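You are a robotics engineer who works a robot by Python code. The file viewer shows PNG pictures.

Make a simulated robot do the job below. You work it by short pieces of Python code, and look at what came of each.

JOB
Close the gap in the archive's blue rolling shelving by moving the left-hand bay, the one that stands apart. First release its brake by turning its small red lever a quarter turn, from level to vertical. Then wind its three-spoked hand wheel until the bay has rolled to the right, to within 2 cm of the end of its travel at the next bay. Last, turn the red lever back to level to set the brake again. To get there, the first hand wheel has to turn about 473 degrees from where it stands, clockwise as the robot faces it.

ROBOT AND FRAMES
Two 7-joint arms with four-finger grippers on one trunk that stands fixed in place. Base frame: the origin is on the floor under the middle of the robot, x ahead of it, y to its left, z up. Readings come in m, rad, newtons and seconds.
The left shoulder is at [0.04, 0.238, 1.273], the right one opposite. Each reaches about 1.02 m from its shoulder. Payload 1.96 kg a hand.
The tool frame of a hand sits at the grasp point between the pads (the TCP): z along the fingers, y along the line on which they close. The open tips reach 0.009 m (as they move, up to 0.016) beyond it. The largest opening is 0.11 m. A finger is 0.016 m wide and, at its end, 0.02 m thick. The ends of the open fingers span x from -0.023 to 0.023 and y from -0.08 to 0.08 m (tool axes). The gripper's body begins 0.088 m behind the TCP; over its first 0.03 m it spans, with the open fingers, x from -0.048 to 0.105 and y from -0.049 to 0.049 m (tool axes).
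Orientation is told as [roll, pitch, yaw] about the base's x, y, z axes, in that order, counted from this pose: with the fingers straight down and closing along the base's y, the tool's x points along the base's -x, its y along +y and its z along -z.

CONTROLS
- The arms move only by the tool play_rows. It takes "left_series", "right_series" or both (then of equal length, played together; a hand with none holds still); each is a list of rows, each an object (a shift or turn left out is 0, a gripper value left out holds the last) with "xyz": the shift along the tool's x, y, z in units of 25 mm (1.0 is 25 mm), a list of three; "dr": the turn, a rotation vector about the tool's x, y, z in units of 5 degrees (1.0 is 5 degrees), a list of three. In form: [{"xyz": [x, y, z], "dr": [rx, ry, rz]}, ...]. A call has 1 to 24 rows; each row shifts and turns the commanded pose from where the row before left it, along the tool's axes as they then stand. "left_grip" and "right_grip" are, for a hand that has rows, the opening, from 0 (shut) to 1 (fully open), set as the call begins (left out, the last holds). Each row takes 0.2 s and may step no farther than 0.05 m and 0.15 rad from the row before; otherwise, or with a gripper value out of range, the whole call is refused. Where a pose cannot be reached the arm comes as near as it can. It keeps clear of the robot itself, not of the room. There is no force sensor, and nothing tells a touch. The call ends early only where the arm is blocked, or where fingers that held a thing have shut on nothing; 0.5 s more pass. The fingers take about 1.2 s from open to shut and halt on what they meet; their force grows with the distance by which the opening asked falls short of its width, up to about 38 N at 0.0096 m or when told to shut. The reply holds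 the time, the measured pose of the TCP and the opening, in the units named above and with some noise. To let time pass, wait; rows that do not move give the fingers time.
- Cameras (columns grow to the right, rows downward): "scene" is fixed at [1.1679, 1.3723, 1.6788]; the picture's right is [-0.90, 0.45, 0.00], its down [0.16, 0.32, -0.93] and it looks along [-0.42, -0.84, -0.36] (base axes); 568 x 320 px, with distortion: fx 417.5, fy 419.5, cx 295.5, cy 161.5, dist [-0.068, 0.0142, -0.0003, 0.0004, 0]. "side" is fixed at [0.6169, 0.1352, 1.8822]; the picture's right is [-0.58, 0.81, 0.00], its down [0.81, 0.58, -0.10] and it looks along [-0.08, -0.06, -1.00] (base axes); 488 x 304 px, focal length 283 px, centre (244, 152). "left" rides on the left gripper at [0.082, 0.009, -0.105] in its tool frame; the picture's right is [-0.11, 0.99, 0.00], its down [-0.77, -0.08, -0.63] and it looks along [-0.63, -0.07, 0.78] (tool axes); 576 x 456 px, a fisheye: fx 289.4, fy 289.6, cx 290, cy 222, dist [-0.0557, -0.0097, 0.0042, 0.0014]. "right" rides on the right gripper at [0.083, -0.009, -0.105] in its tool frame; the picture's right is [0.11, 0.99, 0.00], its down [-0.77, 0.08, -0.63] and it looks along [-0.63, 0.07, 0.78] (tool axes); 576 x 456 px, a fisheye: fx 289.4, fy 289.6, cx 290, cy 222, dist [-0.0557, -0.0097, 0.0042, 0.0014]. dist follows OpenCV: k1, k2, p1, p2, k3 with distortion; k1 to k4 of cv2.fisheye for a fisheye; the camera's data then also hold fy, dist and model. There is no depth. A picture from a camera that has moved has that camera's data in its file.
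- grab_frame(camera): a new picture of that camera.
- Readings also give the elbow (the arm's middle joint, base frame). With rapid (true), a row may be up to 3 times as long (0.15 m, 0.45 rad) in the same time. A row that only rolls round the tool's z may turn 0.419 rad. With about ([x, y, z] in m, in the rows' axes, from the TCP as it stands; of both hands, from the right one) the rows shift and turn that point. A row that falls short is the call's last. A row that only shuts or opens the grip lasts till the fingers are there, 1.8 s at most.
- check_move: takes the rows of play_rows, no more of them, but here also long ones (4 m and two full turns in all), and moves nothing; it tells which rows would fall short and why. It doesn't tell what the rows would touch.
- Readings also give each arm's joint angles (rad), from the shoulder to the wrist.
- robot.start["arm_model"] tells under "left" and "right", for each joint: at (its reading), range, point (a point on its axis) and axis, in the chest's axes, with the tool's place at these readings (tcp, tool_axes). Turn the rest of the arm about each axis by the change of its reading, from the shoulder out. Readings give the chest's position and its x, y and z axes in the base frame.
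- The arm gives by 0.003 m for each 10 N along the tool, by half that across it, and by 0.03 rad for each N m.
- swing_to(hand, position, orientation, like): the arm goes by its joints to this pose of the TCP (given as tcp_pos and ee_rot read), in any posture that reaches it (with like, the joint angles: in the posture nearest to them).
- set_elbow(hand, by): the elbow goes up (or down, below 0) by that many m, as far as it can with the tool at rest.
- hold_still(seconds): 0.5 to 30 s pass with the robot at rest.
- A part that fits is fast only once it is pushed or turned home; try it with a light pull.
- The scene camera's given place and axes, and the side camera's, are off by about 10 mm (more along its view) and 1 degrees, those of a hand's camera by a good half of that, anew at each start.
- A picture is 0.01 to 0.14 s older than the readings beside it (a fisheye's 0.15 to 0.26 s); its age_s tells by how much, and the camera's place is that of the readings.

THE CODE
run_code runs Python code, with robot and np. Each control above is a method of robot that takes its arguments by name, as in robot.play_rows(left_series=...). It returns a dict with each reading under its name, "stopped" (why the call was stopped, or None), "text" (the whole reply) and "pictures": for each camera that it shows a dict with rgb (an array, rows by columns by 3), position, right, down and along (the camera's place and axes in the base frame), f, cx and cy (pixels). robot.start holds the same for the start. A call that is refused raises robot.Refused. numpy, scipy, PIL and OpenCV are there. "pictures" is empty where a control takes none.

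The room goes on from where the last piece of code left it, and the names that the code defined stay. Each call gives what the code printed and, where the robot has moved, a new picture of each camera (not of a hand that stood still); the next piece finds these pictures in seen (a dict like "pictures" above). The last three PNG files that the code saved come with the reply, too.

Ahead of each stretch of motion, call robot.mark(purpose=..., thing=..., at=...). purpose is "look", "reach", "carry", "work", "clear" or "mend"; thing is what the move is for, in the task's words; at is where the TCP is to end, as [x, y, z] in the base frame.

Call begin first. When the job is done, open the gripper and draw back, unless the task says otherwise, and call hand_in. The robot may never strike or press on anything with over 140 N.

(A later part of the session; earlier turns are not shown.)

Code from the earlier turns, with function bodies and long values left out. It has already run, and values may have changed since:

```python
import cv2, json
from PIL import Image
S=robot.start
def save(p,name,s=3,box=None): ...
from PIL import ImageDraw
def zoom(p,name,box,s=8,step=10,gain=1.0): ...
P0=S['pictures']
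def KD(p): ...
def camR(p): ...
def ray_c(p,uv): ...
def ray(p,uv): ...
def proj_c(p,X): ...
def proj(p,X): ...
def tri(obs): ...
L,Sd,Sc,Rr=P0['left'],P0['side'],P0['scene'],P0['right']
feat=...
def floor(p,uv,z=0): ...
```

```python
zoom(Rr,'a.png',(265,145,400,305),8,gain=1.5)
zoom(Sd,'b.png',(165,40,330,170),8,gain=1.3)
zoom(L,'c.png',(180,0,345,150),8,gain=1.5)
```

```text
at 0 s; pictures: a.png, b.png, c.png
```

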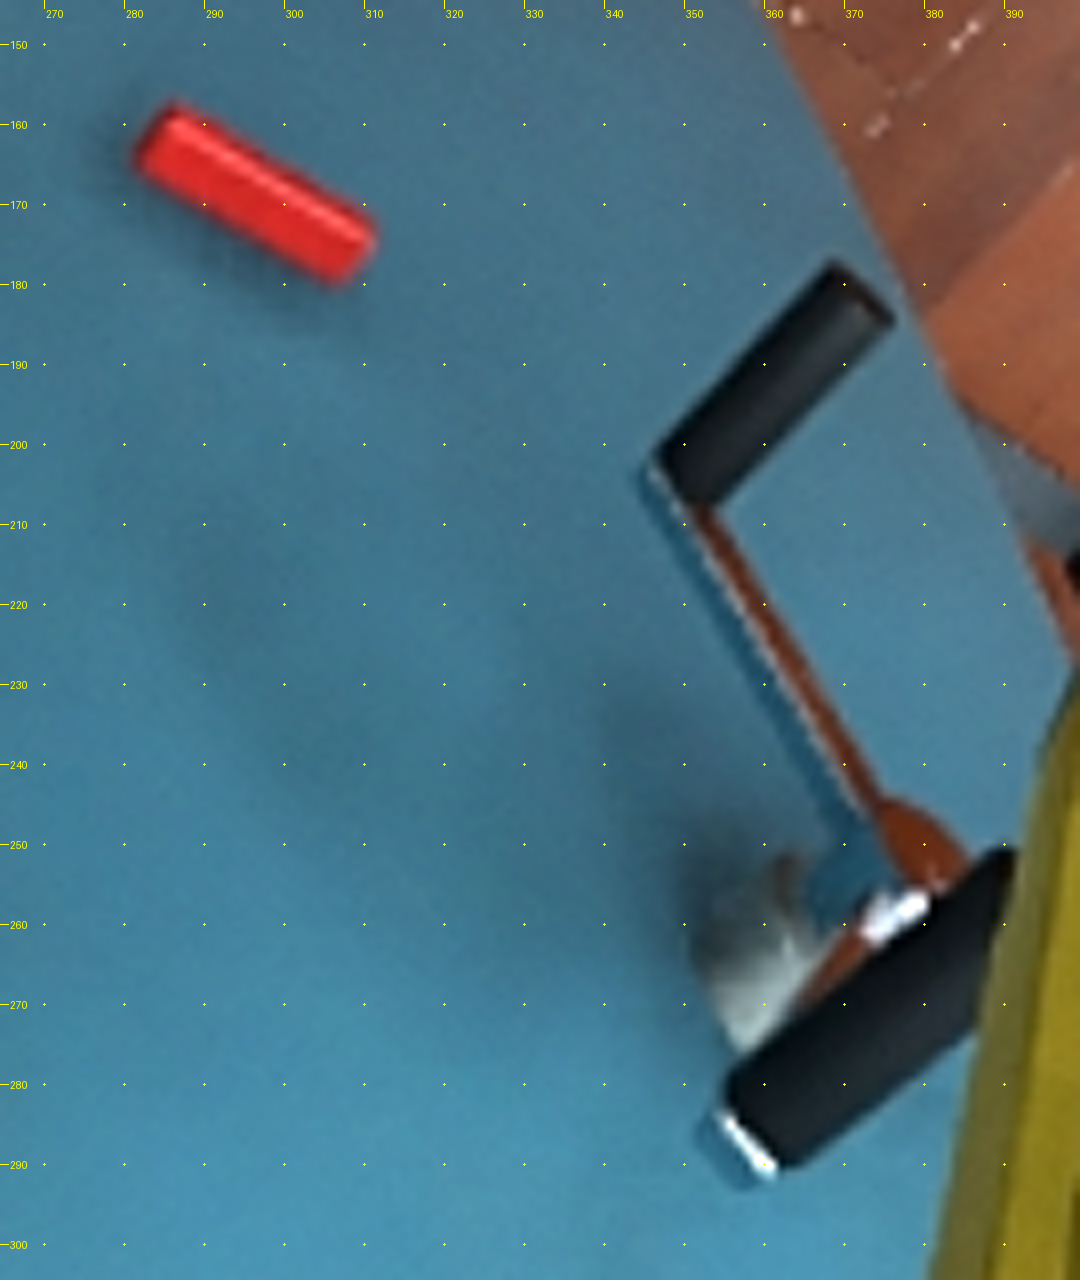

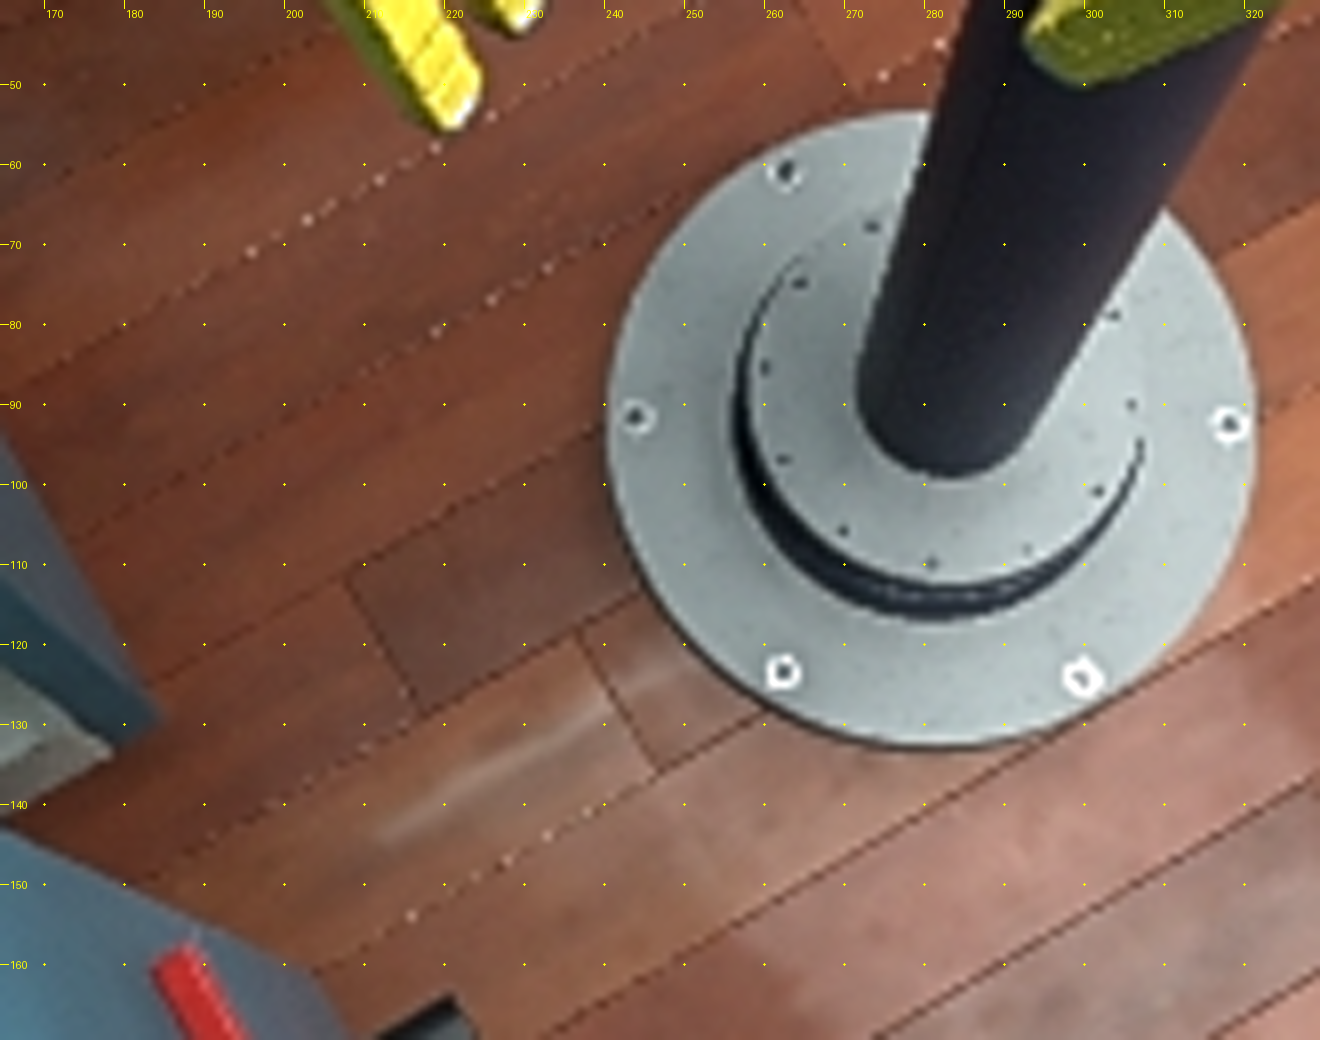

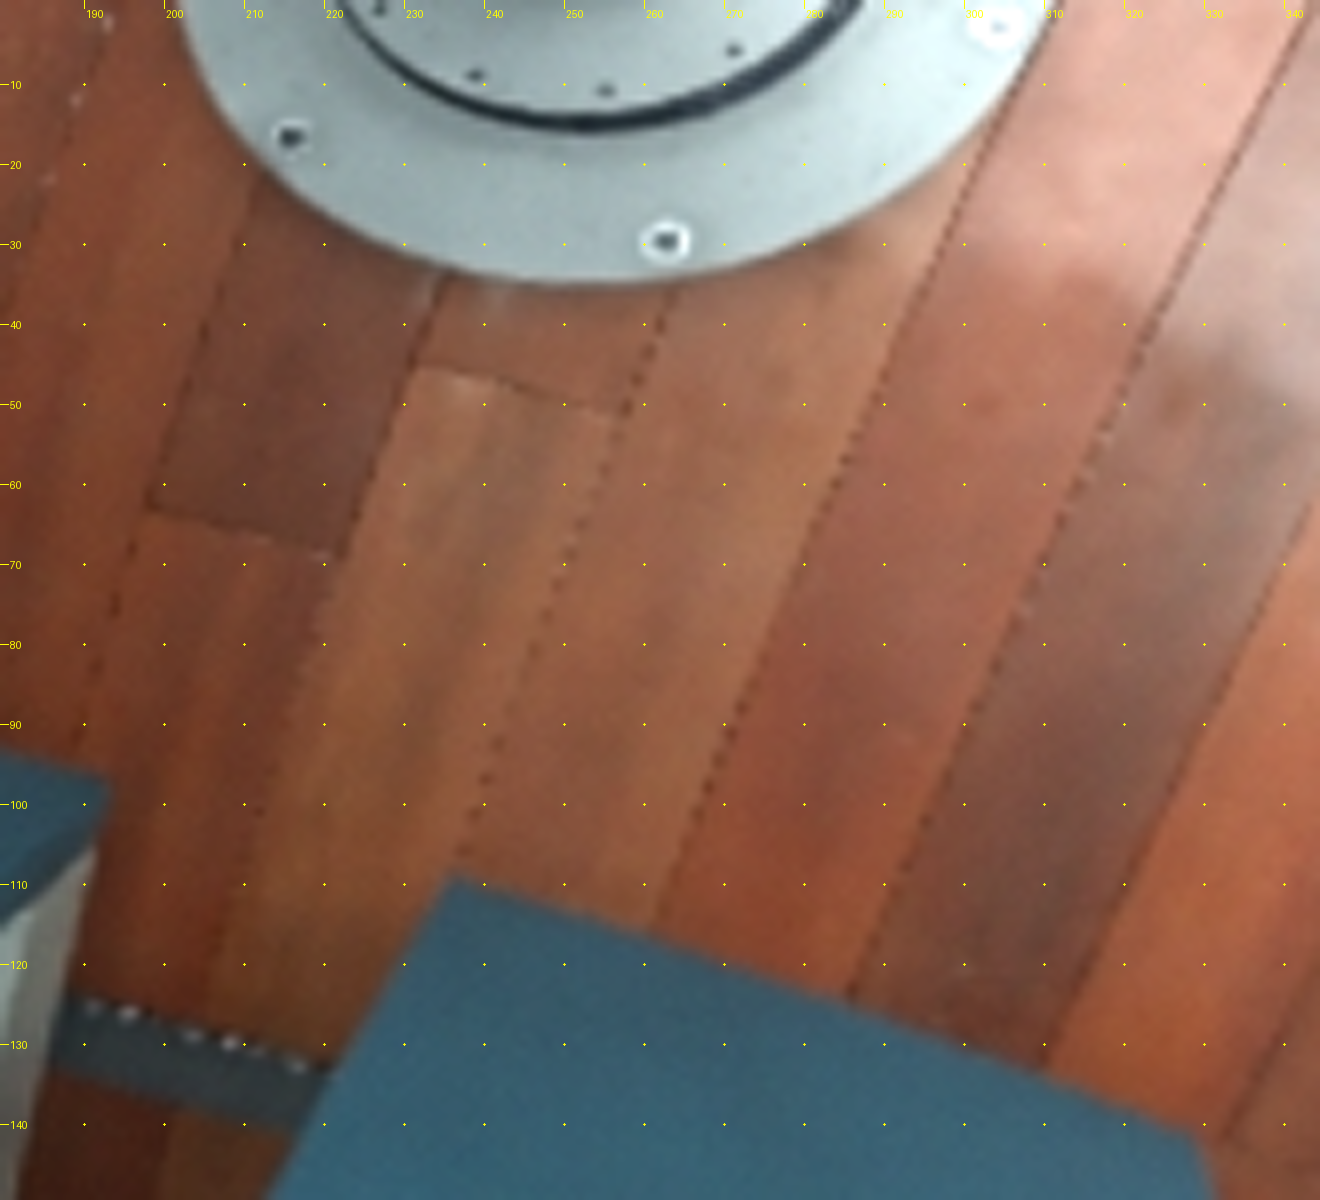

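```python
zoom(Rr,'a.png',(215,0,390,155),8,gain=1.5)
zoom(Sd,'b.png',(65,0,245,70),8,gain=1.3)
zoom(L,'c.png',(0,60,120,210),8,gain=1.5)
```

```text
at 0 s; pictures: a.png, b.png, c.png
```

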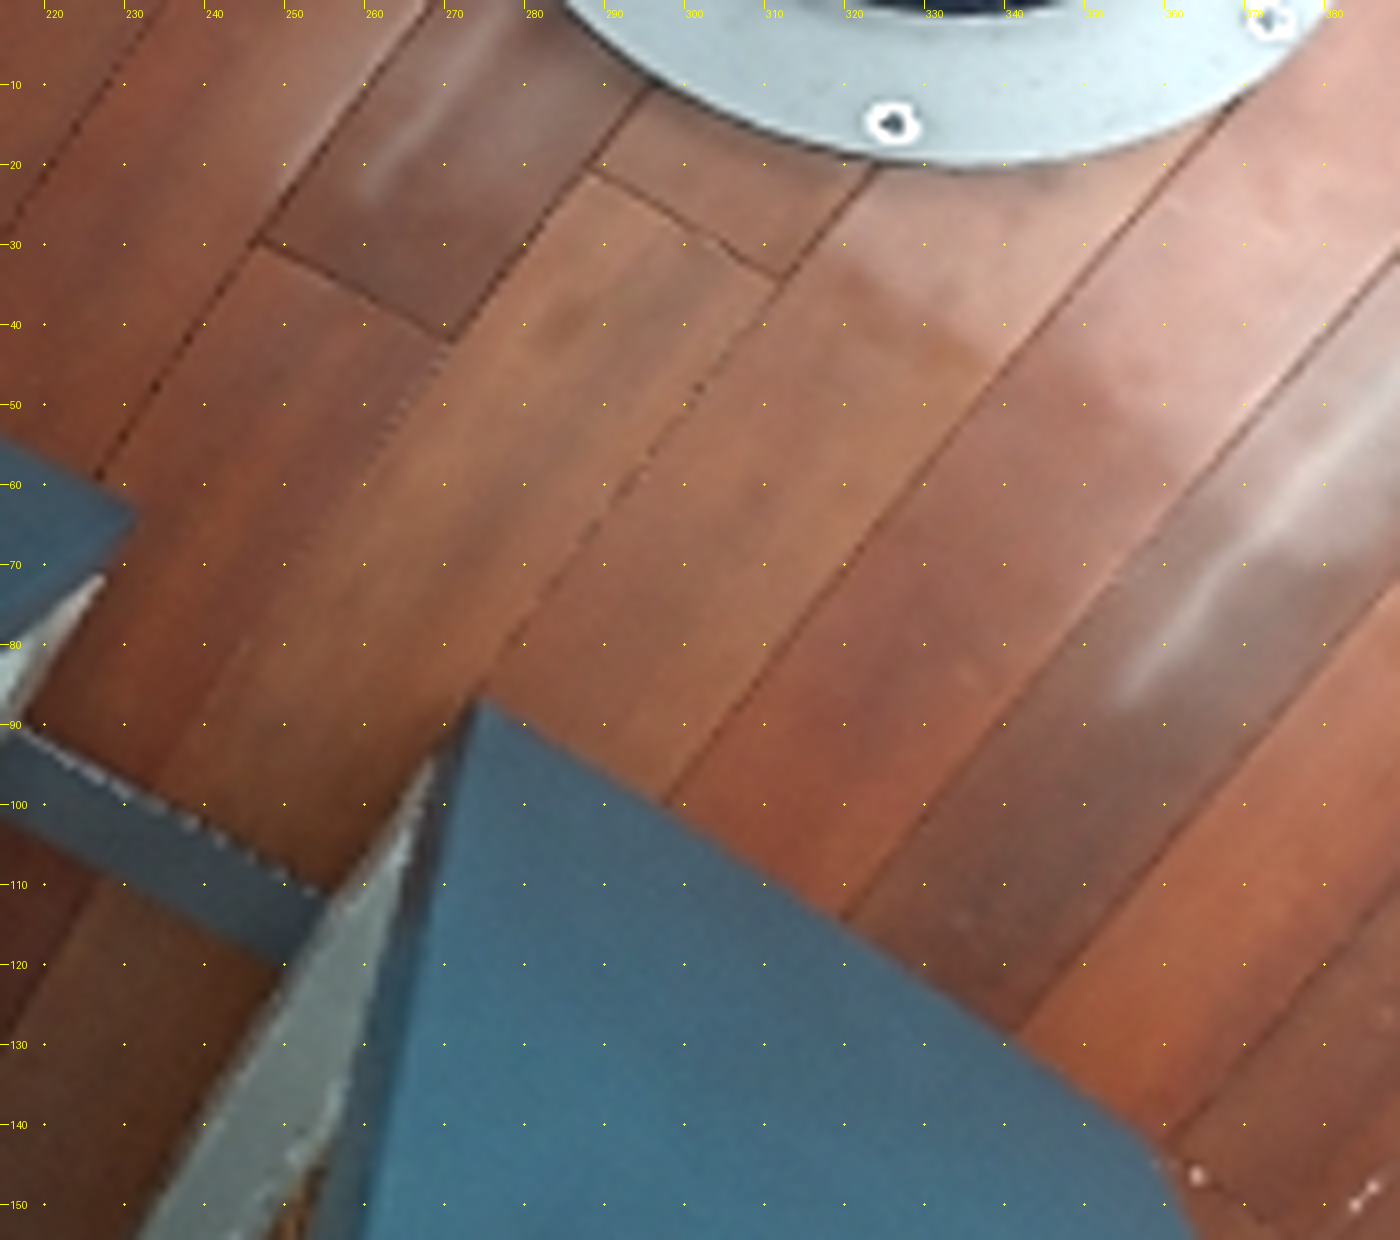

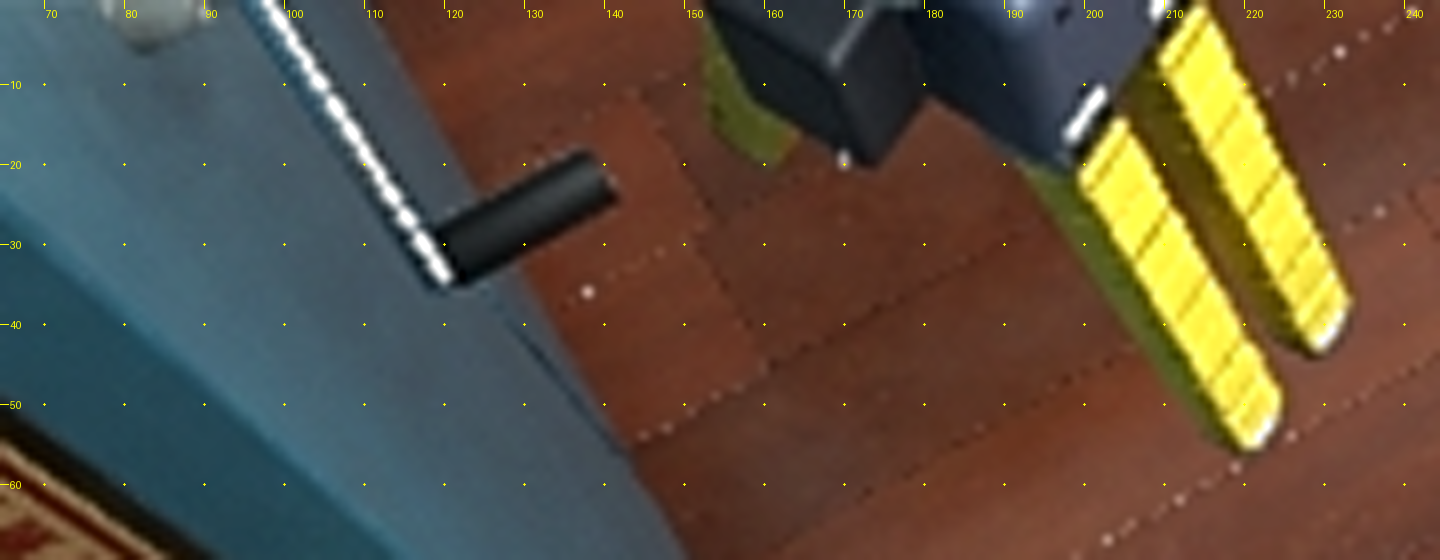

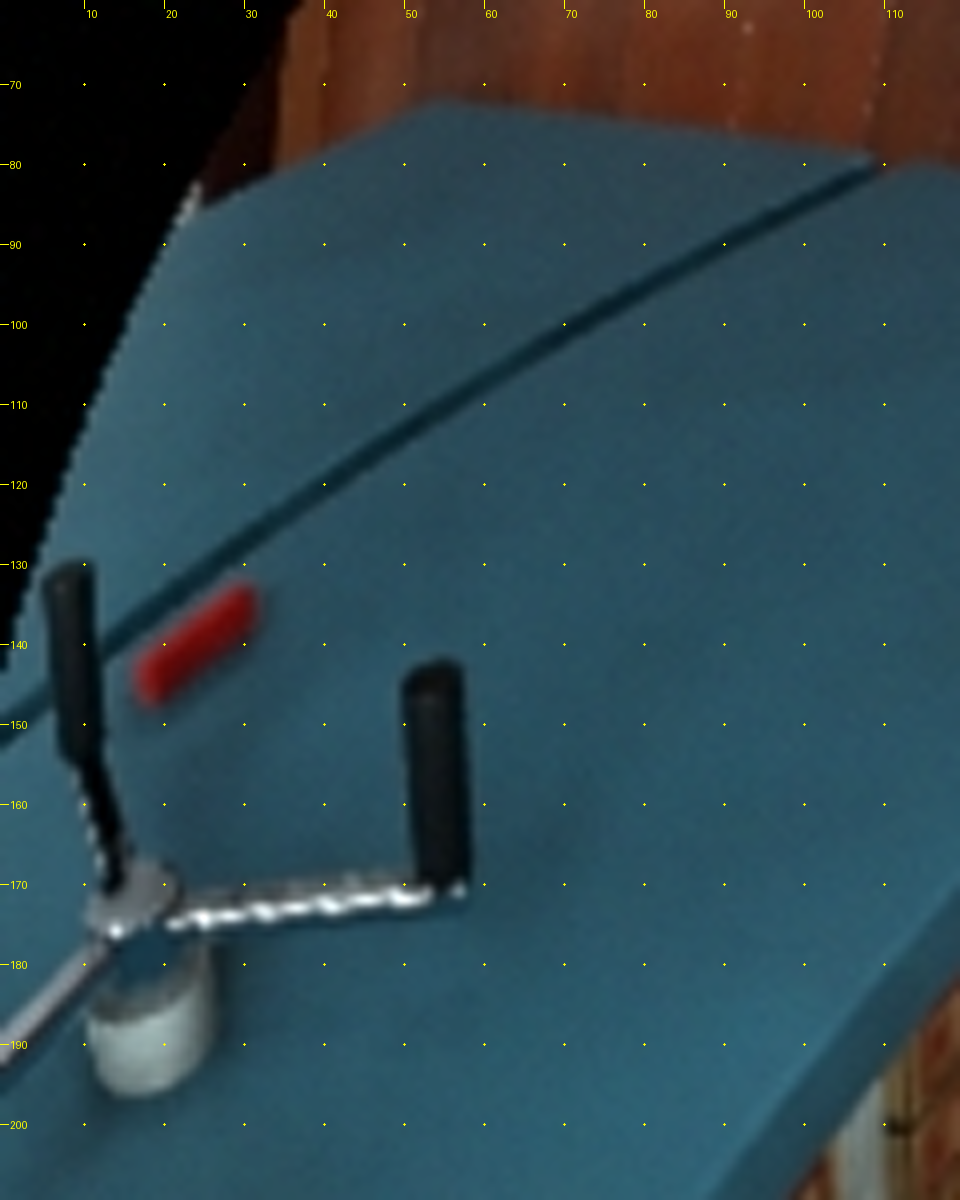

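```python
from scipy.spatial.transform import Rotation as Rot
from scipy.optimize import least_squares
R0=np.diag([-1.,1,-1])
def rpy2R(r): return Rot.from_euler('xyz',r).as_matrix()@R0
def R2rpy(R): return Rot.from_matrix(R@R0.T).as_euler('xyz')
print(rpy2R(S['left_ee_rot']).T)
def frame(psi): return np.array([[np.cos(psi),-np.sin(psi),0],[np.sin(psi),np.cos(psi),0],[0,0,1]])
par0=dict(psi=-0.42,df=0.68,sh=0.41,zh=1.035,R=0.145,th=0.69,dt=0.535,dh=0.605,db=0.61,dl=0.655,sl=0.235,zl=0.79,sr=0.13,sL=0.67,zb=0.03,s2=-0.12,th2=0.7,s2h=-0.4,
 br=0.25,bz=0.02,ba=0.1,f1x=.4,f1y=-.2,f2x=.4,f2y=-.1,f3x=.3,f3y=-.1,f4x=.3,f4y=0)
for c in ['left','right','side','scene']:
    for i in range(6): par0[c+str(i)]=0.
def W(q,d,s,z): return frame(q['psi'])@np.array([d,s,z])
# th: clockwise from top as the robot faces it (right = -s)
def hd(q,k,d,th=None,sh=None):
    a=(q['th'] if th is None else th)+k*2*np.pi/3; sh=q['sh'] if sh is None else sh
    return W(q,d,sh-q['R']*np.sin(a),q['zh']+q['R']*np.cos(a))
def bolt(q,k): a=q['ba']+k*np.pi/3; return np.array([q['br']*np.cos(a),q['br']*np.sin(a),q['bz']])
OBS=[]
def add(fn,*obs,sig=0.6,name=''):
    for c,p,uv in obs: OBS.append((fn,c,p,np.array(uv,float),sig,name))
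l=lambda uv:('left',L,uv); r=lambda uv:('right',Rr,uv); sd=lambda uv:('side',Sd,uv); sc=lambda uv:('scene',Sc,uv)
add(lambda q:hd(q,0,q['dt']),l((255.7,270.7)),sd((223.2,167.8)),sc((277.3,164.2)),name='t0')
add(lambda q:hd(q,1,q['dt']),l((276.2,196.3)),sd((232.7,178.7)),sc((277.5,227.4)),r((372.3,180.8)),name='t1')
add(lambda q:hd(q,2,q['dt']),l((358,261.8)),sd((266.2,238.3)),sc((277.2,216.3)),name='t2')
add(lambda q:hd(q,0,q['db']),l((244.3,295)),sd((197.3,183.5)),sc((256.2,164.2)),r((359,285.3)),name='b0',sig=1)
add(lambda q:hd(q,1,q['db']),l((265.7,220.5)),sd((213,190)),sc((257,227.4)),r((349.8,204.8)),name='b1',sig=1)
add(lambda q:hd(q,2,q['db']),l((341.7,282.7)),sd((242.8,252.3)),sc((252.7,216.3)),name='b2',sig=1)
add(lambda q:W(q,q['dh'],q['sh'],q['zh']),l((287.2,260.7)),sd((219.5,207.8)),sc((257.5,202.4)),r((380,251)),name='hub',sig=0.8)
add(lambda q:W(q,q['df'],q['sh'],q['zh']),sc((239.5,202.4)),name='hubface',sig=0.8)
add(lambda q:W(q,q['dl'],q['sl'],q['zl']),l((225.7,194.5)),sd((191.2,168.7)),sc((249,237.8)),r((296.4,168.7)),name='lever')
add(lambda q:W(q,q['df'],q['sr'],q['zb']),l((236,108.5)),sd((203.3,161)),r((274.4,86)),name='cR')
add(lambda q:W(q,q['df'],q['sL'],q['zb']),l((329,141.5)),sd((245.5,233.5)),r((358,142)),name='cL')
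add(lambda q:W(q,q['df'],q['s2'],q['zb']),l((193.5,97)),sd((184.7,129.3)),r((231.8,63.3)),name='c2')
add(lambda q:hd(q,2,q['dt'],q['th2'],q['s2h']),l((53.5,143.7)),sd((139.7,21.2)),r((108.8,46.8)),name='t22')
add(lambda q:hd(q,1,q['dt'],q['th2'],q['s2h']),l((7.9,131)),sc((278.2,158)),name='t21',sig=1)
add(lambda q:W(q,q['dh'],q['s2h'],q['zh']),l((16,171.5)),r((39,72.5)),name='hub2',sig=1)
add(lambda q:W(q,q['dl'],q['sl']+q['s2h']-q['sh'],q['zl']),l((23.8,140)),sc((258.2,162.3)),name='lev2',sig=1)
add(lambda q:bolt(q,0),l((262.7,29.6)),sd((262.4,123.4)),r((326.1,14.8)),name='bolt0')
add(lambda q:bolt(q,1),l((304,2.8)),sd((299.7,124.2)),r((373.2,1.8)),name='bolt1')
add(lambda q:bolt(q,-1),l((215.8,16.6)),sd((243.8,91.5)),name='bolt-1')
add(lambda q:bolt(q,2),sd((318.1,92.5)),name='bolt2')
add(lambda q:bolt(q,-2),sd((262.6,60.8)),name='bolt-2')
fl=lambda i:(lambda q:np.array([q['f%dx'%i],q['f%dy'%i],0]))
add(fl(1),l((197.7,63)),sd((207.7,111)),r((246.7,29.5)),name='f1',sig=0.8)
add(fl(2),l((222,69)),sd((217.3,129)),r((271,42.2)),name='f2',sig=0.8)
add(fl(3),l((231,44.5)),sd((236.2,118)),r((287.5,20.4)),name='f3',sig=0.8)
add(fl(4),l((257.7,51.3)),sd((246.7,136.2)),r((312,34.3)),name='f4',sig=0.8)
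def corr(q,c,p):
    R=camR(p); e=np.array([q[c+str(i)] for i in range(6)])
    R2=R@Rot.from_rotvec(e[3:]).as_matrix()
    p2=dict(p); p2['position']=np.array(p['position'])+R@e[:3]; p2['right'],p2['down'],p2['along']=R2.T
    return p2
EXTRA=[]
def fit(par,verbose=True):
    keys=list(par)
    def res(x):
        q=dict(zip(keys,x)); out=[]; cache={}
        for fn,c,p,uv,sig,nm in OBS:
            if id(p) not in cache:
                pc=corr(q,c,p); cache[id(p)]=(pc['position'],np.stack([pc['right'],pc['down'],pc['along']],1))
            o,R=cache[id(p)]
            out+=list((proj_c(p,(fn(q)-o)@R)[0]-uv)/sig)
        for c in ['left','right','side','scene']:
            k=0.55 if c in('left','right') else 1
            out+=[q[c+str(i)]/(k*[.007,.007,.012,.012,.012,.012][i]) for i in range(6)]
        for e in EXTRA: out+=list(e(q))
        return np.array(out)
    so=least_squares(res,[par[k] for k in keys],loss='soft_l1',f_scale=2,x_scale=0.01)
    q=dict(zip(keys,so.x)); sdv=np.sqrt(np.diag(np.linalg.pinv(so.jac.T@so.jac)))
    if verbose:
        print('cost',so.cost)
        print({k:(round(q[k],4),round(s,4)) for k,s in zip(keys,sdv)})
        for (fn,c,p,uv,sig,nm) in OBS:
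            e=proj(corr(q,c,p),fn(q))[0]-uv
            if np.abs(e).max()>1.0: print(nm,c,e)
    return q
np.set_printoptions(legacy='1.25') if np.__version__>='2' else None
Q=fit(par0)
```

```text
[[-0.9978 -0.0669  0.    ]
 [-0.0669  0.9978 -0.002 ]
 [ 0.0001 -0.002  -1.    ]]
cost 67.09655013614753
{'psi': (-0.4164, 0.0037), 'df': (0.6694, 0.0039), 'sh': (0.4001, 0.0026), 'zh': (1.0501, 0.0043), 'R': (0.14, 0.001), 'th': (0.6445, 0.0042), 'dt': (0.5366, 0.003), 'dh': (0.6067, 0.0035), 'db': (0.6138, 0.0035), 'dl': (0.6545, 0.0038), 'sl': (0.2295, 0.0023), 'zl': (0.8138, 0.0059), 'sr': (0.1298, 0.0031), 'sL': (0.6672, 0.005), 'zb': (0.024, 0.0113), 's2': (-0.1149, 0.0036), 'th2': (0.0036, 0.0177), 's2h': (-0.3816, 0.0043), 'br': (0.2439, 0.0022), 'bz': (0.058, 0.0116), 'ba': (0.0805, 0.0067), 'f1x': (0.3802, 0.0044), 'f1y': (-0.3334, 0.0034), 'f2x': (0.437, 0.0042), 'f2y': (-0.2066, 0.0034), 'f3x': (0.3059, 0.0042), 'f3y': (-0.1482, 0.0031), 'f4x': (0.3608, 0.0041), 'f4y': (-0.0185, 0.0032), 'left0': (-0.0001, 0.0027), 'left1': (-0.0035, 0.0031), 'left2': (-0.0033, 0.004), 'left3': (-0.0013, 0.0026), 'left4': (0.0035, 0.0035), 'left5': (0.0044, 0.0029), 'right0': (0.0051, 0.0031), 'right1': (0.004, 0.0031), 'right2': (0.0044, 0.004), 'right3': (-0.0052, 0.0028), 'right4': (0.0062, 0.0037), 'right5': (-0.0031, 0.003), 'side0': (-0.0032, 0.0034), 'side1': (-0.0051, 0.0041), 'side2': (0.0063, 0.0056), 'side3': (0.0003, 0.0025), 'side4': (0.0041, 0.0021), 'side5': (0.005, 0.0042), 'scene0': (-0.009, 0.0066), 'scene1': (-0.0, 0.0062), 'scene2': (-0.0043, 0.0105), 'scene3': (0.0192, 0.0047), 'scene4': (-0.0086, 0.0039), 'scene5': (-0.0096, 0.0069)}
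b0 right [ 0.2213 -1.5955]
hub right [1.1868 0.85  ]
t21 scene [  0.2784 -13.7604]
lev2 left [ 8.591  -2.4305]
lev2 scene [0.3188 6.7431]
at 0 s; pictures: none, as the robot has not moved
```

```python
OBS[:]=[o for o in OBS if not(o[5]=='lev2' or (o[5]=='t21' and o[1]=='scene'))]
Q=fit(Q)
def toS(X,q=None): return frame((q or Q)['psi']).T@X
def onplane(c,p,uv,d):
    o,v=ray(corr(Q,c,p),uv);o=toS(o);v=toS(v);return o+v*(d-o[0])/v[0]
print('lev2',onplane('left',L,(29.5,134.5),Q['dl']),onplane('left',L,(18.3,145.3),Q['dl']),onplane('right',Rr,(54,47),Q['dl']))
X,e=tri([(corr(Q,'left',L),(23.8,140)),(corr(Q,'scene',Sc),(258.2,162.3))]);print(toS(X),e)
print('lev1',onplane('left',L,(212.5,190.5),Q['dl']),onplane('left',L,(239,198.5),Q['dl']),onplane('right',Rr,(283.5,160.7),Q['dl']),onplane('right',Rr,(309.5,177),Q['dl']))
zoom(Sc,'a.png',(225,75,295,255),7,gain=1.5)
```

```text
cost 14.737787225431436
{'psi': (-0.4181, 0.0039), 'df': (0.67, 0.004), 'sh': (0.4011, 0.0027), 'zh': (1.0489, 0.0043), 'R': (0.14, 0.0011), 'th': (0.6441, 0.0042), 'dt': (0.5371, 0.0031), 'dh': (0.6072, 0.0035), 'db': (0.6143, 0.0035), 'dl': (0.6564, 0.0039), 'sl': (0.2308, 0.0023), 'zl': (0.8079, 0.0059), 'sr': (0.1298, 0.0031), 'sL': (0.6677, 0.0051), 'zb': (0.0216, 0.0113), 's2': (-0.1152, 0.0036), 'th2': (-0.0089, 0.0174), 's2h': (-0.3814, 0.0043), 'br': (0.244, 0.0023), 'bz': (0.0569, 0.0117), 'ba': (0.0786, 0.0068), 'f1x': (0.3798, 0.0044), 'f1y': (-0.334, 0.0035), 'f2x': (0.4368, 0.0042), 'f2y': (-0.2073, 0.0034), 'f3x': (0.3059, 0.0042), 'f3y': (-0.1487, 0.0031), 'f4x': (0.3609, 0.0041), 'f4y': (-0.0191, 0.0032), 'left0': (0.0005, 0.0027), 'left1': (-0.0036, 0.0031), 'left2': (-0.0028, 0.004), 'left3': (-0.0012, 0.0026), 'left4': (0.0021, 0.0036), 'left5': (0.0048, 0.003), 'right0': (0.0052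, 0.0031), 'right1': (0.0036, 0.003), 'right2': (0.0051, 0.004), 'right3': (-0.0049, 0.0028), 'right4': (0.0045, 0.0037), 'right5': (-0.0018, 0.0031), 'side0': (-0.0039, 0.0035), 'side1': (-0.0036, 0.004), 'side2': (0.0069, 0.0056), 'side3': (0.001, 0.0025), 'side4': (0.004, 0.0021), 'side5': (0.0065, 0.0044), 'scene0': (-0.0065, 0.0067), 'scene1': (-0.0025, 0.0063), 'scene2': (-0.0048, 0.0105), 'scene3': (0.0165, 0.0047), 'scene4': (-0.0112, 0.0046), 'scene5': (-0.01, 0.0072)}
b0 right [ 0.2549 -1.4962]
hub right [1.2318 0.9421]
lev2 [ 0.6564 -0.5895  0.7983] [ 0.6564 -0.577   0.8783] [ 0.6564 -0.5921  0.7965]
[ 0.6618 -0.5903  0.8355] [array([-0.2,  0.4]), array([0.2, 0.2])]
lev1 [0.6564 0.19   0.8079] [0.6564 0.2706 0.8072] [0.6564 0.1921 0.8053] [0.6564 0.2712 0.8104]
at 0 s; pictures: a.png
```

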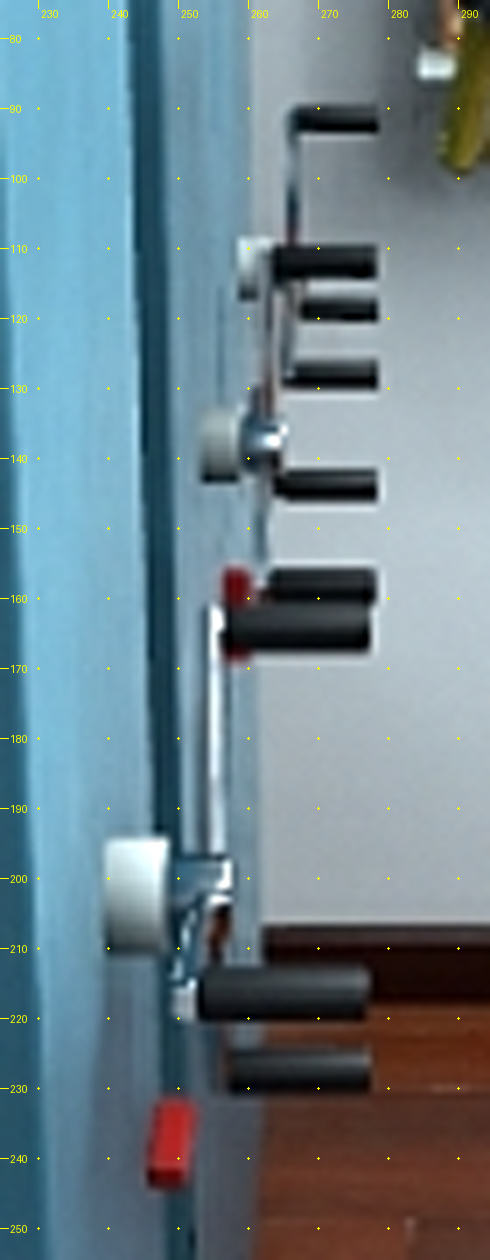

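```python
AM=S['arm_model']; CH=np.array(S['chest position'])
def fk(h,q,allp=False):
    m=AM[h]; R=np.eye(3); t=np.zeros(3); pts=[];axs=[]
    for i in range(7):
        a=np.array(m['axis'][i]);a=a/np.linalg.norm(a);p=np.array(m['point'][i])
        pts.append(R@p+t+CH);axs.append(R@a)
        Ri=Rot.from_rotvec(a*(q[i]-m['at'][i])).as_matrix()
        t=t+R@(p-Ri@p);R=R@Ri
    P=R@np.array(m['tcp'])+t+CH;T=R@np.array(m['tool_axes']).T
    return (P,T,np.array(pts),np.array(axs)) if allp else (P,T)
def ik(h,q,P,T,n=40,k0=0.0):
    q=np.array(q,float);rg=np.array(AM[h]['range']);mid=rg.mean(1);hw=(rg[:,1]-rg[:,0])/2
    for it in range(n):
        p,t,pts,axs=fk(h,q,True)
        e=np.r_[P-p,Rot.from_matrix(T@t.T).as_rotvec()*0.3]
        J=np.r_[np.cross(axs,p-pts).T,axs.T*0.3]
        Jp=J.T@np.linalg.inv(J@J.T+1e-5*np.eye(6))
        dq=Jp@e+(np.eye(7)-Jp@J)@(-k0*((q-mid)/hw)**5)*(it<n-5)
        q=np.clip(q+np.clip(dq,-.2,.2),rg[:,0],rg[:,1])
    return q,np.linalg.norm(e)
def axes(q=None):
    F=frame((q or Q)['psi']);return F[:,0],F[:,1],F[:,2]
def Tface(phi):
    # fingers into the face; tool x at angle phi clockwise from up (as the robot faces it)
    n,u,z=axes(); x=z*np.cos(phi)-u*np.sin(phi)
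    return np.stack([x,np.cross(n,x),n],1)
def rows_from(P,T,poses):
    rows=[]
    for p,t in poses:
        rows.append({'xyz':[float(v) for v in T.T@(p-P)/0.025],'dr':[float(v) for v in Rot.from_matrix(T.T@t).as_rotvec()/np.radians(5)]});P,T=p,t
    return rows
def ease(n,a=0.25):
    t=(np.arange(n)+0.5)/n; v=np.minimum(1,np.minimum(t,1-t)/a); s=np.cumsum(v); return s/s[-1]
def line(P,T,P1,T1,n,via=None,a=0.25):
    rv=Rot.from_matrix(T.T@T1).as_rotvec(); out=[]
    for s in ease(n,a):
        p=P+(P1-P)*s if via is None else (1-s)**2*P+2*s*(1-s)*via+s*s*P1
        out.append((p,T@Rot.from_rotvec(rv*s).as_matrix()))
    return out
CMD={h:(np.array(S[h+'_tcp_pos']),rpy2R(S[h+'_ee_rot'])) for h in('left','right')}
JQ={h:np.array(S[h+'_joint angles']) for h in('left','right')}
def sim(h,poses,q=None,every=4,k0=0.05):
    q=JQ[h] if q is None else q
    for i,(p,t) in enumerate(poses):
        q,e=ik(h,q,p,t,20,k0)
        if i%every==every-1 or i==len(poses)-1: print(i,np.round(q,2),round(e,4),'elbow',np.round(fk(h,q,True)[2][3],2),'d_el',round(toS(fk(h,q,True)[2][3])[0],2))
    return q
print(toS(CMD['right'][0]),toS(CMD['left'][0]))
for phi in (90,-90):
    print('right phi',phi)
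    T1=Tface(np.radians(phi));P1=W(Q,0.53,0.24,0.808)
    ps=line(*CMD['right'],P1,T1,24,via=W(Q,0.42,0.15,0.95),a=0.15)
    q=sim('right',ps)
    ps2=line(P1,T1,W(Q,0.65,0.24,0.808),T1,4)
    ps3=[(W(Q,0.65,0.2+0.04*np.cos(a),0.808+0.04*np.sin(a)),Tface(np.radians(phi)+a)) for a in np.linspace(0,np.pi/2,9)[1:]]
    q=sim('right',ps2+ps3,q)
    q=sim('right',line(*ps3[-1],W(Q,0.65,-0.04,0.848),ps3[-1][1],4),q)
    print(robot.check_move(right_series=rows_from(*CMD['right'],ps[1::2]+ps2+ps3))['text'])
```

```text
[0.4421 0.0618 1.3427] [0.2516 0.266  1.3823]
right phi 90
3 [ 2.19  0.48 -1.7   2.1  -1.75  1.94 -2.37] 0.0 elbow [ 0.37 -0.41  1.51] d_el 0.51
7 [ 2.13  0.19 -1.99  2.22 -2.04  1.78 -2.12] 0.0 elbow [ 0.42 -0.29  1.5 ] d_el 0.5
11 [ 2.   -0.17 -2.29  2.13 -2.32  1.79 -1.98] 0.0 elbow [ 0.44 -0.14  1.43] d_el 0.46
15 [ 1.75 -0.4  -2.55  1.89 -2.62  2.02 -2.11] 0.0034 elbow [ 0.44 -0.05  1.32] d_el 0.42
19 [ 1.46 -0.4  -2.57  1.56 -2.86  2.27 -2.46] 0.0957 elbow [ 0.44 -0.05  1.2 ] d_el 0.42
23 [ 1.33 -0.4  -2.57  1.35 -2.86  2.28 -2.6 ] 0.1752 elbow [ 0.42 -0.05  1.15] d_el 0.41
3 [ 1.34 -0.39 -2.57  1.2  -2.86  2.   -2.58] 0.1874 elbow [ 0.43 -0.05  1.15] d_el 0.41
7 [ 1.43 -0.39 -2.57  1.33 -2.86  2.03 -1.75] 0.1836 elbow [ 0.43 -0.05  1.19] d_el 0.42
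11 [ 1.49 -0.38 -2.57  1.46 -2.86  2.06 -0.9 ] 0.1924 elbow [ 0.44 -0.06  1.21] d_el 0.43
3 [ 1.62 -0.34 -2.57  2.12 -2.86  2.17 -0.35] 0.3411 elbow [ 0.45 -0.07  1.27] d_el 0.44
right hand would fall short: row 9, 10, 11, 12, 13, 14, 15, 16, 17, 18, 19, 20, 21, 22, 23, 24 (row 9: joint 2, 3, 5 at its end (1 is at the shoulder); short by 0.017 m and 0.07 rad; another posture of the arm reaches the last pose)
right phi -90
3 [ 2.09  0.62 -1.55  2.19 -1.78  1.8  -2.01] 0.0 elbow [ 0.37 -0.47  1.46] d_el 0.53
7 [ 1.91  0.56 -1.77  2.5  -2.45  1.61 -1.18] 0.0 elbow [ 0.41 -0.44  1.4 ] d_el 0.56
11 [ 2.14 -0.21 -2.57  2.51 -2.86  1.56  0.31] 0.0961 elbow [ 0.42 -0.13  1.48] d_el 0.43
15 [ 1.84 -0.4  -2.57  2.2  -2.86  1.92  0.65] 0.1241 elbow [ 0.43 -0.05  1.35] d_el 0.42
19 [ 1.51 -0.4  -2.57  1.7  -2.86  2.18  0.6 ] 0.1545 elbow [ 0.44 -0.05  1.22] d_el 0.42
23 [ 1.33 -0.4  -2.57  1.35 -2.86  2.28  0.54] 0.1752 elbow [ 0.42 -0.05  1.15] d_el 0.41
3 [ 1.34 -0.39 -2.57  1.2  -2.86  2.    0.56] 0.1874 elbow [ 0.43 -0.05  1.15] d_el 0.41
7 [ 1.43 -0.39 -2.57  1.33 -2.86  2.03  1.39] 0.1837 elbow [ 0.43 -0.05  1.19] d_el 0.42
11 [ 1.49 -0.38 -2.57  1.46 -2.86  2.06  2.24] 0.1924 elbow [ 0.44 -0.06  1.21] d_el 0.43
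3 [ 1.62 -0.33 -2.57  2.11 -2.86  2.17  2.78] 0.3385 elbow [ 0.45 -0.08  1.27] d_el 0.45
right hand would fall short: row 5, 6, 7, 8, 9, 10, 11, 12, 13, 14, 15, 16, 17, 18, 19, 20, 21, 22, 23, 24 (row 5: joint 4 at its end (1 is at the shoulder); short by 0.041 m and 0.157 rad; another posture of the arm reaches the last pose)
at 0 s; pictures: scene, side
```

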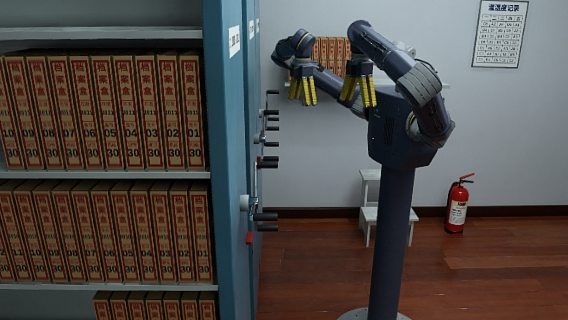

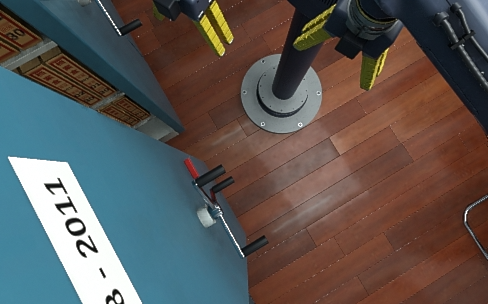

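```python
rng=np.random.default_rng(0)
def sols(h,P,T,N=120):
    rg=np.array(AM[h]['range']);out=[]
    for i in range(N):
        q,e=ik(h,rng.uniform(rg[:,0],rg[:,1]),P,T,50)
        if e<1e-3 and all(np.abs(q-o).max()>0.25 for o in out): out.append(q)
    out.sort(key=lambda q:(q[5]>0,q[2]))
    return out
def show(h,qs):
    rg=np.array(AM[h]['range'])
    for q in qs:
        el=fk(h,q,True)[2][3]
        print(np.round(q,2),'marg',round(np.minimum(q-rg[:,0],rg[:,1]-q).min(),2),'el',np.round(el,2),np.round(toS(el),2))
print('right lever');show('right',sols('right',W(Q,0.55,0.24,0.808),Tface(np.pi/2)))
print('right lever end');show('right',sols('right',W(Q,0.65,-0.04,0.848),Tface(np.pi)))
print('left wheel');show('left',sols('left',W(Q,0.58,0.35,1.05),Tface(np.pi)))
```

```text
right lever
[ 1.13 -0.18 -2.44  1.3   1.33 -2.71  2.09] marg 0.13 el [ 0.42 -0.14  1.07] [0.44 0.04 1.07]
[ 0.96 -0.03 -2.1   1.3   0.86 -2.67  1.75] marg 0.19 el [ 0.39 -0.19  1.01] [ 0.44 -0.02  1.01]
[ 0.71  0.05 -1.67  1.3   0.12 -2.33  1.18] marg 0.45 el [ 0.33 -0.23  0.93] [ 0.39 -0.07  0.93]
[ 0.56  0.04 -1.43  1.3  -0.26 -2.09  0.9 ] marg 0.45 el [ 0.28 -0.22  0.9 ] [ 0.35 -0.09  0.9 ]
[ 0.43  0.01 -1.21  1.3  -0.57 -1.88  0.71] marg 0.41 el [ 0.23 -0.21  0.88] [ 0.3  -0.1   0.88]
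[ 0.23 -0.11 -0.84  1.3  -1.06 -1.49  0.47] marg 0.29 el [ 0.16 -0.16  0.85] [ 0.21 -0.08  0.85]
[ 0.05 -0.35 -0.41  1.3  -1.65 -1.04  0.37] marg 0.05 el [ 0.09 -0.07  0.86] [ 0.11 -0.03  0.86]
[ 0.94 -0.03 -2.07  1.3   1.73  2.66  2.63] marg 0.2 el [ 0.39 -0.2   1.  ] [ 0.44 -0.02  1.  ]
[ 0.72  0.05 -1.7   1.3   1.55  2.36  2.6 ] marg 0.41 el [ 0.33 -0.23  0.94] [ 0.39 -0.07  0.94]
[ 0.48  0.03 -1.29  1.3   1.4   1.96  2.64] marg 0.36 el [ 0.25 -0.22  0.88] [ 0.32 -0.1   0.88]
right lever end
[ 1.28  0.41 -2.57  1.83  1.13 -2.84 -2.37] marg 0.0 el [ 0.43 -0.4   1.13] [ 0.55 -0.19  1.13]
[ 1.06  0.61 -2.17  1.83  0.52 -2.54 -3.  ] marg 0.0 el [ 0.36 -0.47  1.07] [ 0.52 -0.28  1.07]
[ 0.77  0.7  -1.73  1.83  0.04 -2.2   2.79] marg 0.22 el [ 0.29 -0.5   1.01] [ 0.46 -0.34  1.01]
[ 0.24  0.6  -0.94  1.83 -0.58 -1.59  2.14] marg 0.69 el [ 0.15 -0.47  0.91] [ 0.33 -0.37  0.91]
[ 0.06  0.45 -0.63  1.83 -0.8  -1.29  1.9 ] marg 0.69 el [ 0.09 -0.41  0.87] [ 0.25 -0.34  0.87]
[-0.05  0.26 -0.37  1.83 -0.98 -0.98  1.68] marg 0.66 el [ 0.05 -0.34  0.84] [ 0.19 -0.29  0.84]
[-0.1   0.06 -0.14  1.83 -1.13 -0.68  1.48] marg 0.46 el [ 0.03 -0.26  0.83] [ 0.13 -0.22  0.83]
[-0.09 -0.26  0.19  1.83 -1.19 -0.24  1.06] marg 0.14 el [ 0.03 -0.13  0.84] [ 0.08 -0.11  0.84]
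[-0.06 -0.37  0.33  1.83 -0.7  -0.08  0.41] marg 0.03 el [ 0.05 -0.09  0.86] [ 0.08 -0.06  0.86]
[-0.05 -0.4   0.35  1.83 -0.31 -0.07 -0.01] marg 0.01 el [ 0.05 -0.08  0.86] [ 0.08 -0.05  0.86]
[ 1.25  0.46 -2.5   1.83  1.69  2.8  -1.82] marg 0.06 el [ 0.42 -0.41  1.12] [ 0.55 -0.21  1.12]
[ 1.05  0.62 -2.15  1.83  1.64  2.52 -1.89] marg 0.34 el [ 0.36 -0.47  1.07] [ 0.52 -0.29  1.07]
[ 0.8   0.7  -1.77  1.83  1.62  2.23 -1.91] marg 0.63 el [ 0.29 -0.5   1.02] [ 0.47 -0.34  1.02]
[ 0.24  0.61 -0.95  1.83  1.62  1.6  -1.94] marg 0.69 el [ 0.15 -0.47  0.91] [ 0.33 -0.37  0.91]
[-0.07  0.2  -0.29  1.83  1.64  0.89 -1.99] marg 0.6 el [ 0.04 -0.32  0.84] [ 0.17 -0.27  0.84]
[-0.09 -0.26  0.19  1.83  1.83  0.24 -2.2 ] marg 0.14 el [ 0.03 -0.13  0.84] [ 0.08 -0.11  0.84]
left wheel
[ 1.69  0.46 -2.44  2.02 -0.1  -1.57  2.84] marg 0.13 el [0.45 0.42 1.3 ] [0.24 0.56 1.3 ]
[ 1.05  0.7  -1.52  2.02 -0.27 -1.06  1.97] marg 0.5 el [0.35 0.5  1.1 ] [0.12 0.6  1.1 ]
[ 0.83  0.67 -1.22  2.02 -0.23 -0.93  1.68] marg 0.5 el [0.32 0.49 1.03] [0.09 0.58 1.03]
[ 0.65  0.6  -0.97  2.02 -0.15 -0.84  1.38] marg 0.5 el [0.29 0.46 0.98] [0.07 0.54 0.98]
[ 0.41  0.38 -0.58  2.02  0.14 -0.74  0.75] marg 0.5 el [0.23 0.38 0.9 ] [0.06 0.45 0.9 ]
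[ 0.34  0.25 -0.42  2.02  0.32 -0.75  0.45] marg 0.5 el [0.21 0.33 0.88] [0.06 0.39 0.88]
[ 0.26 -0.4   0.2   2.02  0.89 -1.13 -0.54] marg 0.0 el [0.18 0.07 0.89] [0.13 0.14 0.89]
[ 1.76  0.38 -2.57  2.02  2.11  1.66 -1.15] marg 0.0 el [0.46 0.38 1.33] [0.26 0.54 1.33]
[ 1.5   0.61 -2.14  2.02  2.16  1.38 -1.4 ] marg 0.43 el [0.42 0.47 1.23] [0.19 0.6  1.23]
[ 1.31  0.68 -1.87  2.02  2.21  1.23 -1.54] marg 0.5 el [0.39 0.49 1.17] [0.16 0.61 1.17]
[ 0.9   0.69 -1.33  2.02  2.37  0.98 -1.88] marg 0.49 el [0.33 0.49 1.06] [0.1  0.59 1.06]
[ 0.6   0.56 -0.9   2.02  2.61  0.81 -2.28] marg 0.25 el [0.28 0.45 0.97] [0.07 0.53 0.97]
[ 0.43  0.4  -0.61  2.02  2.86  0.74 -2.7 ] marg 0.0 el [0.24 0.39 0.91] [0.06 0.46 0.91]
at 0 s; pictures: none, as the robot has not moved
```

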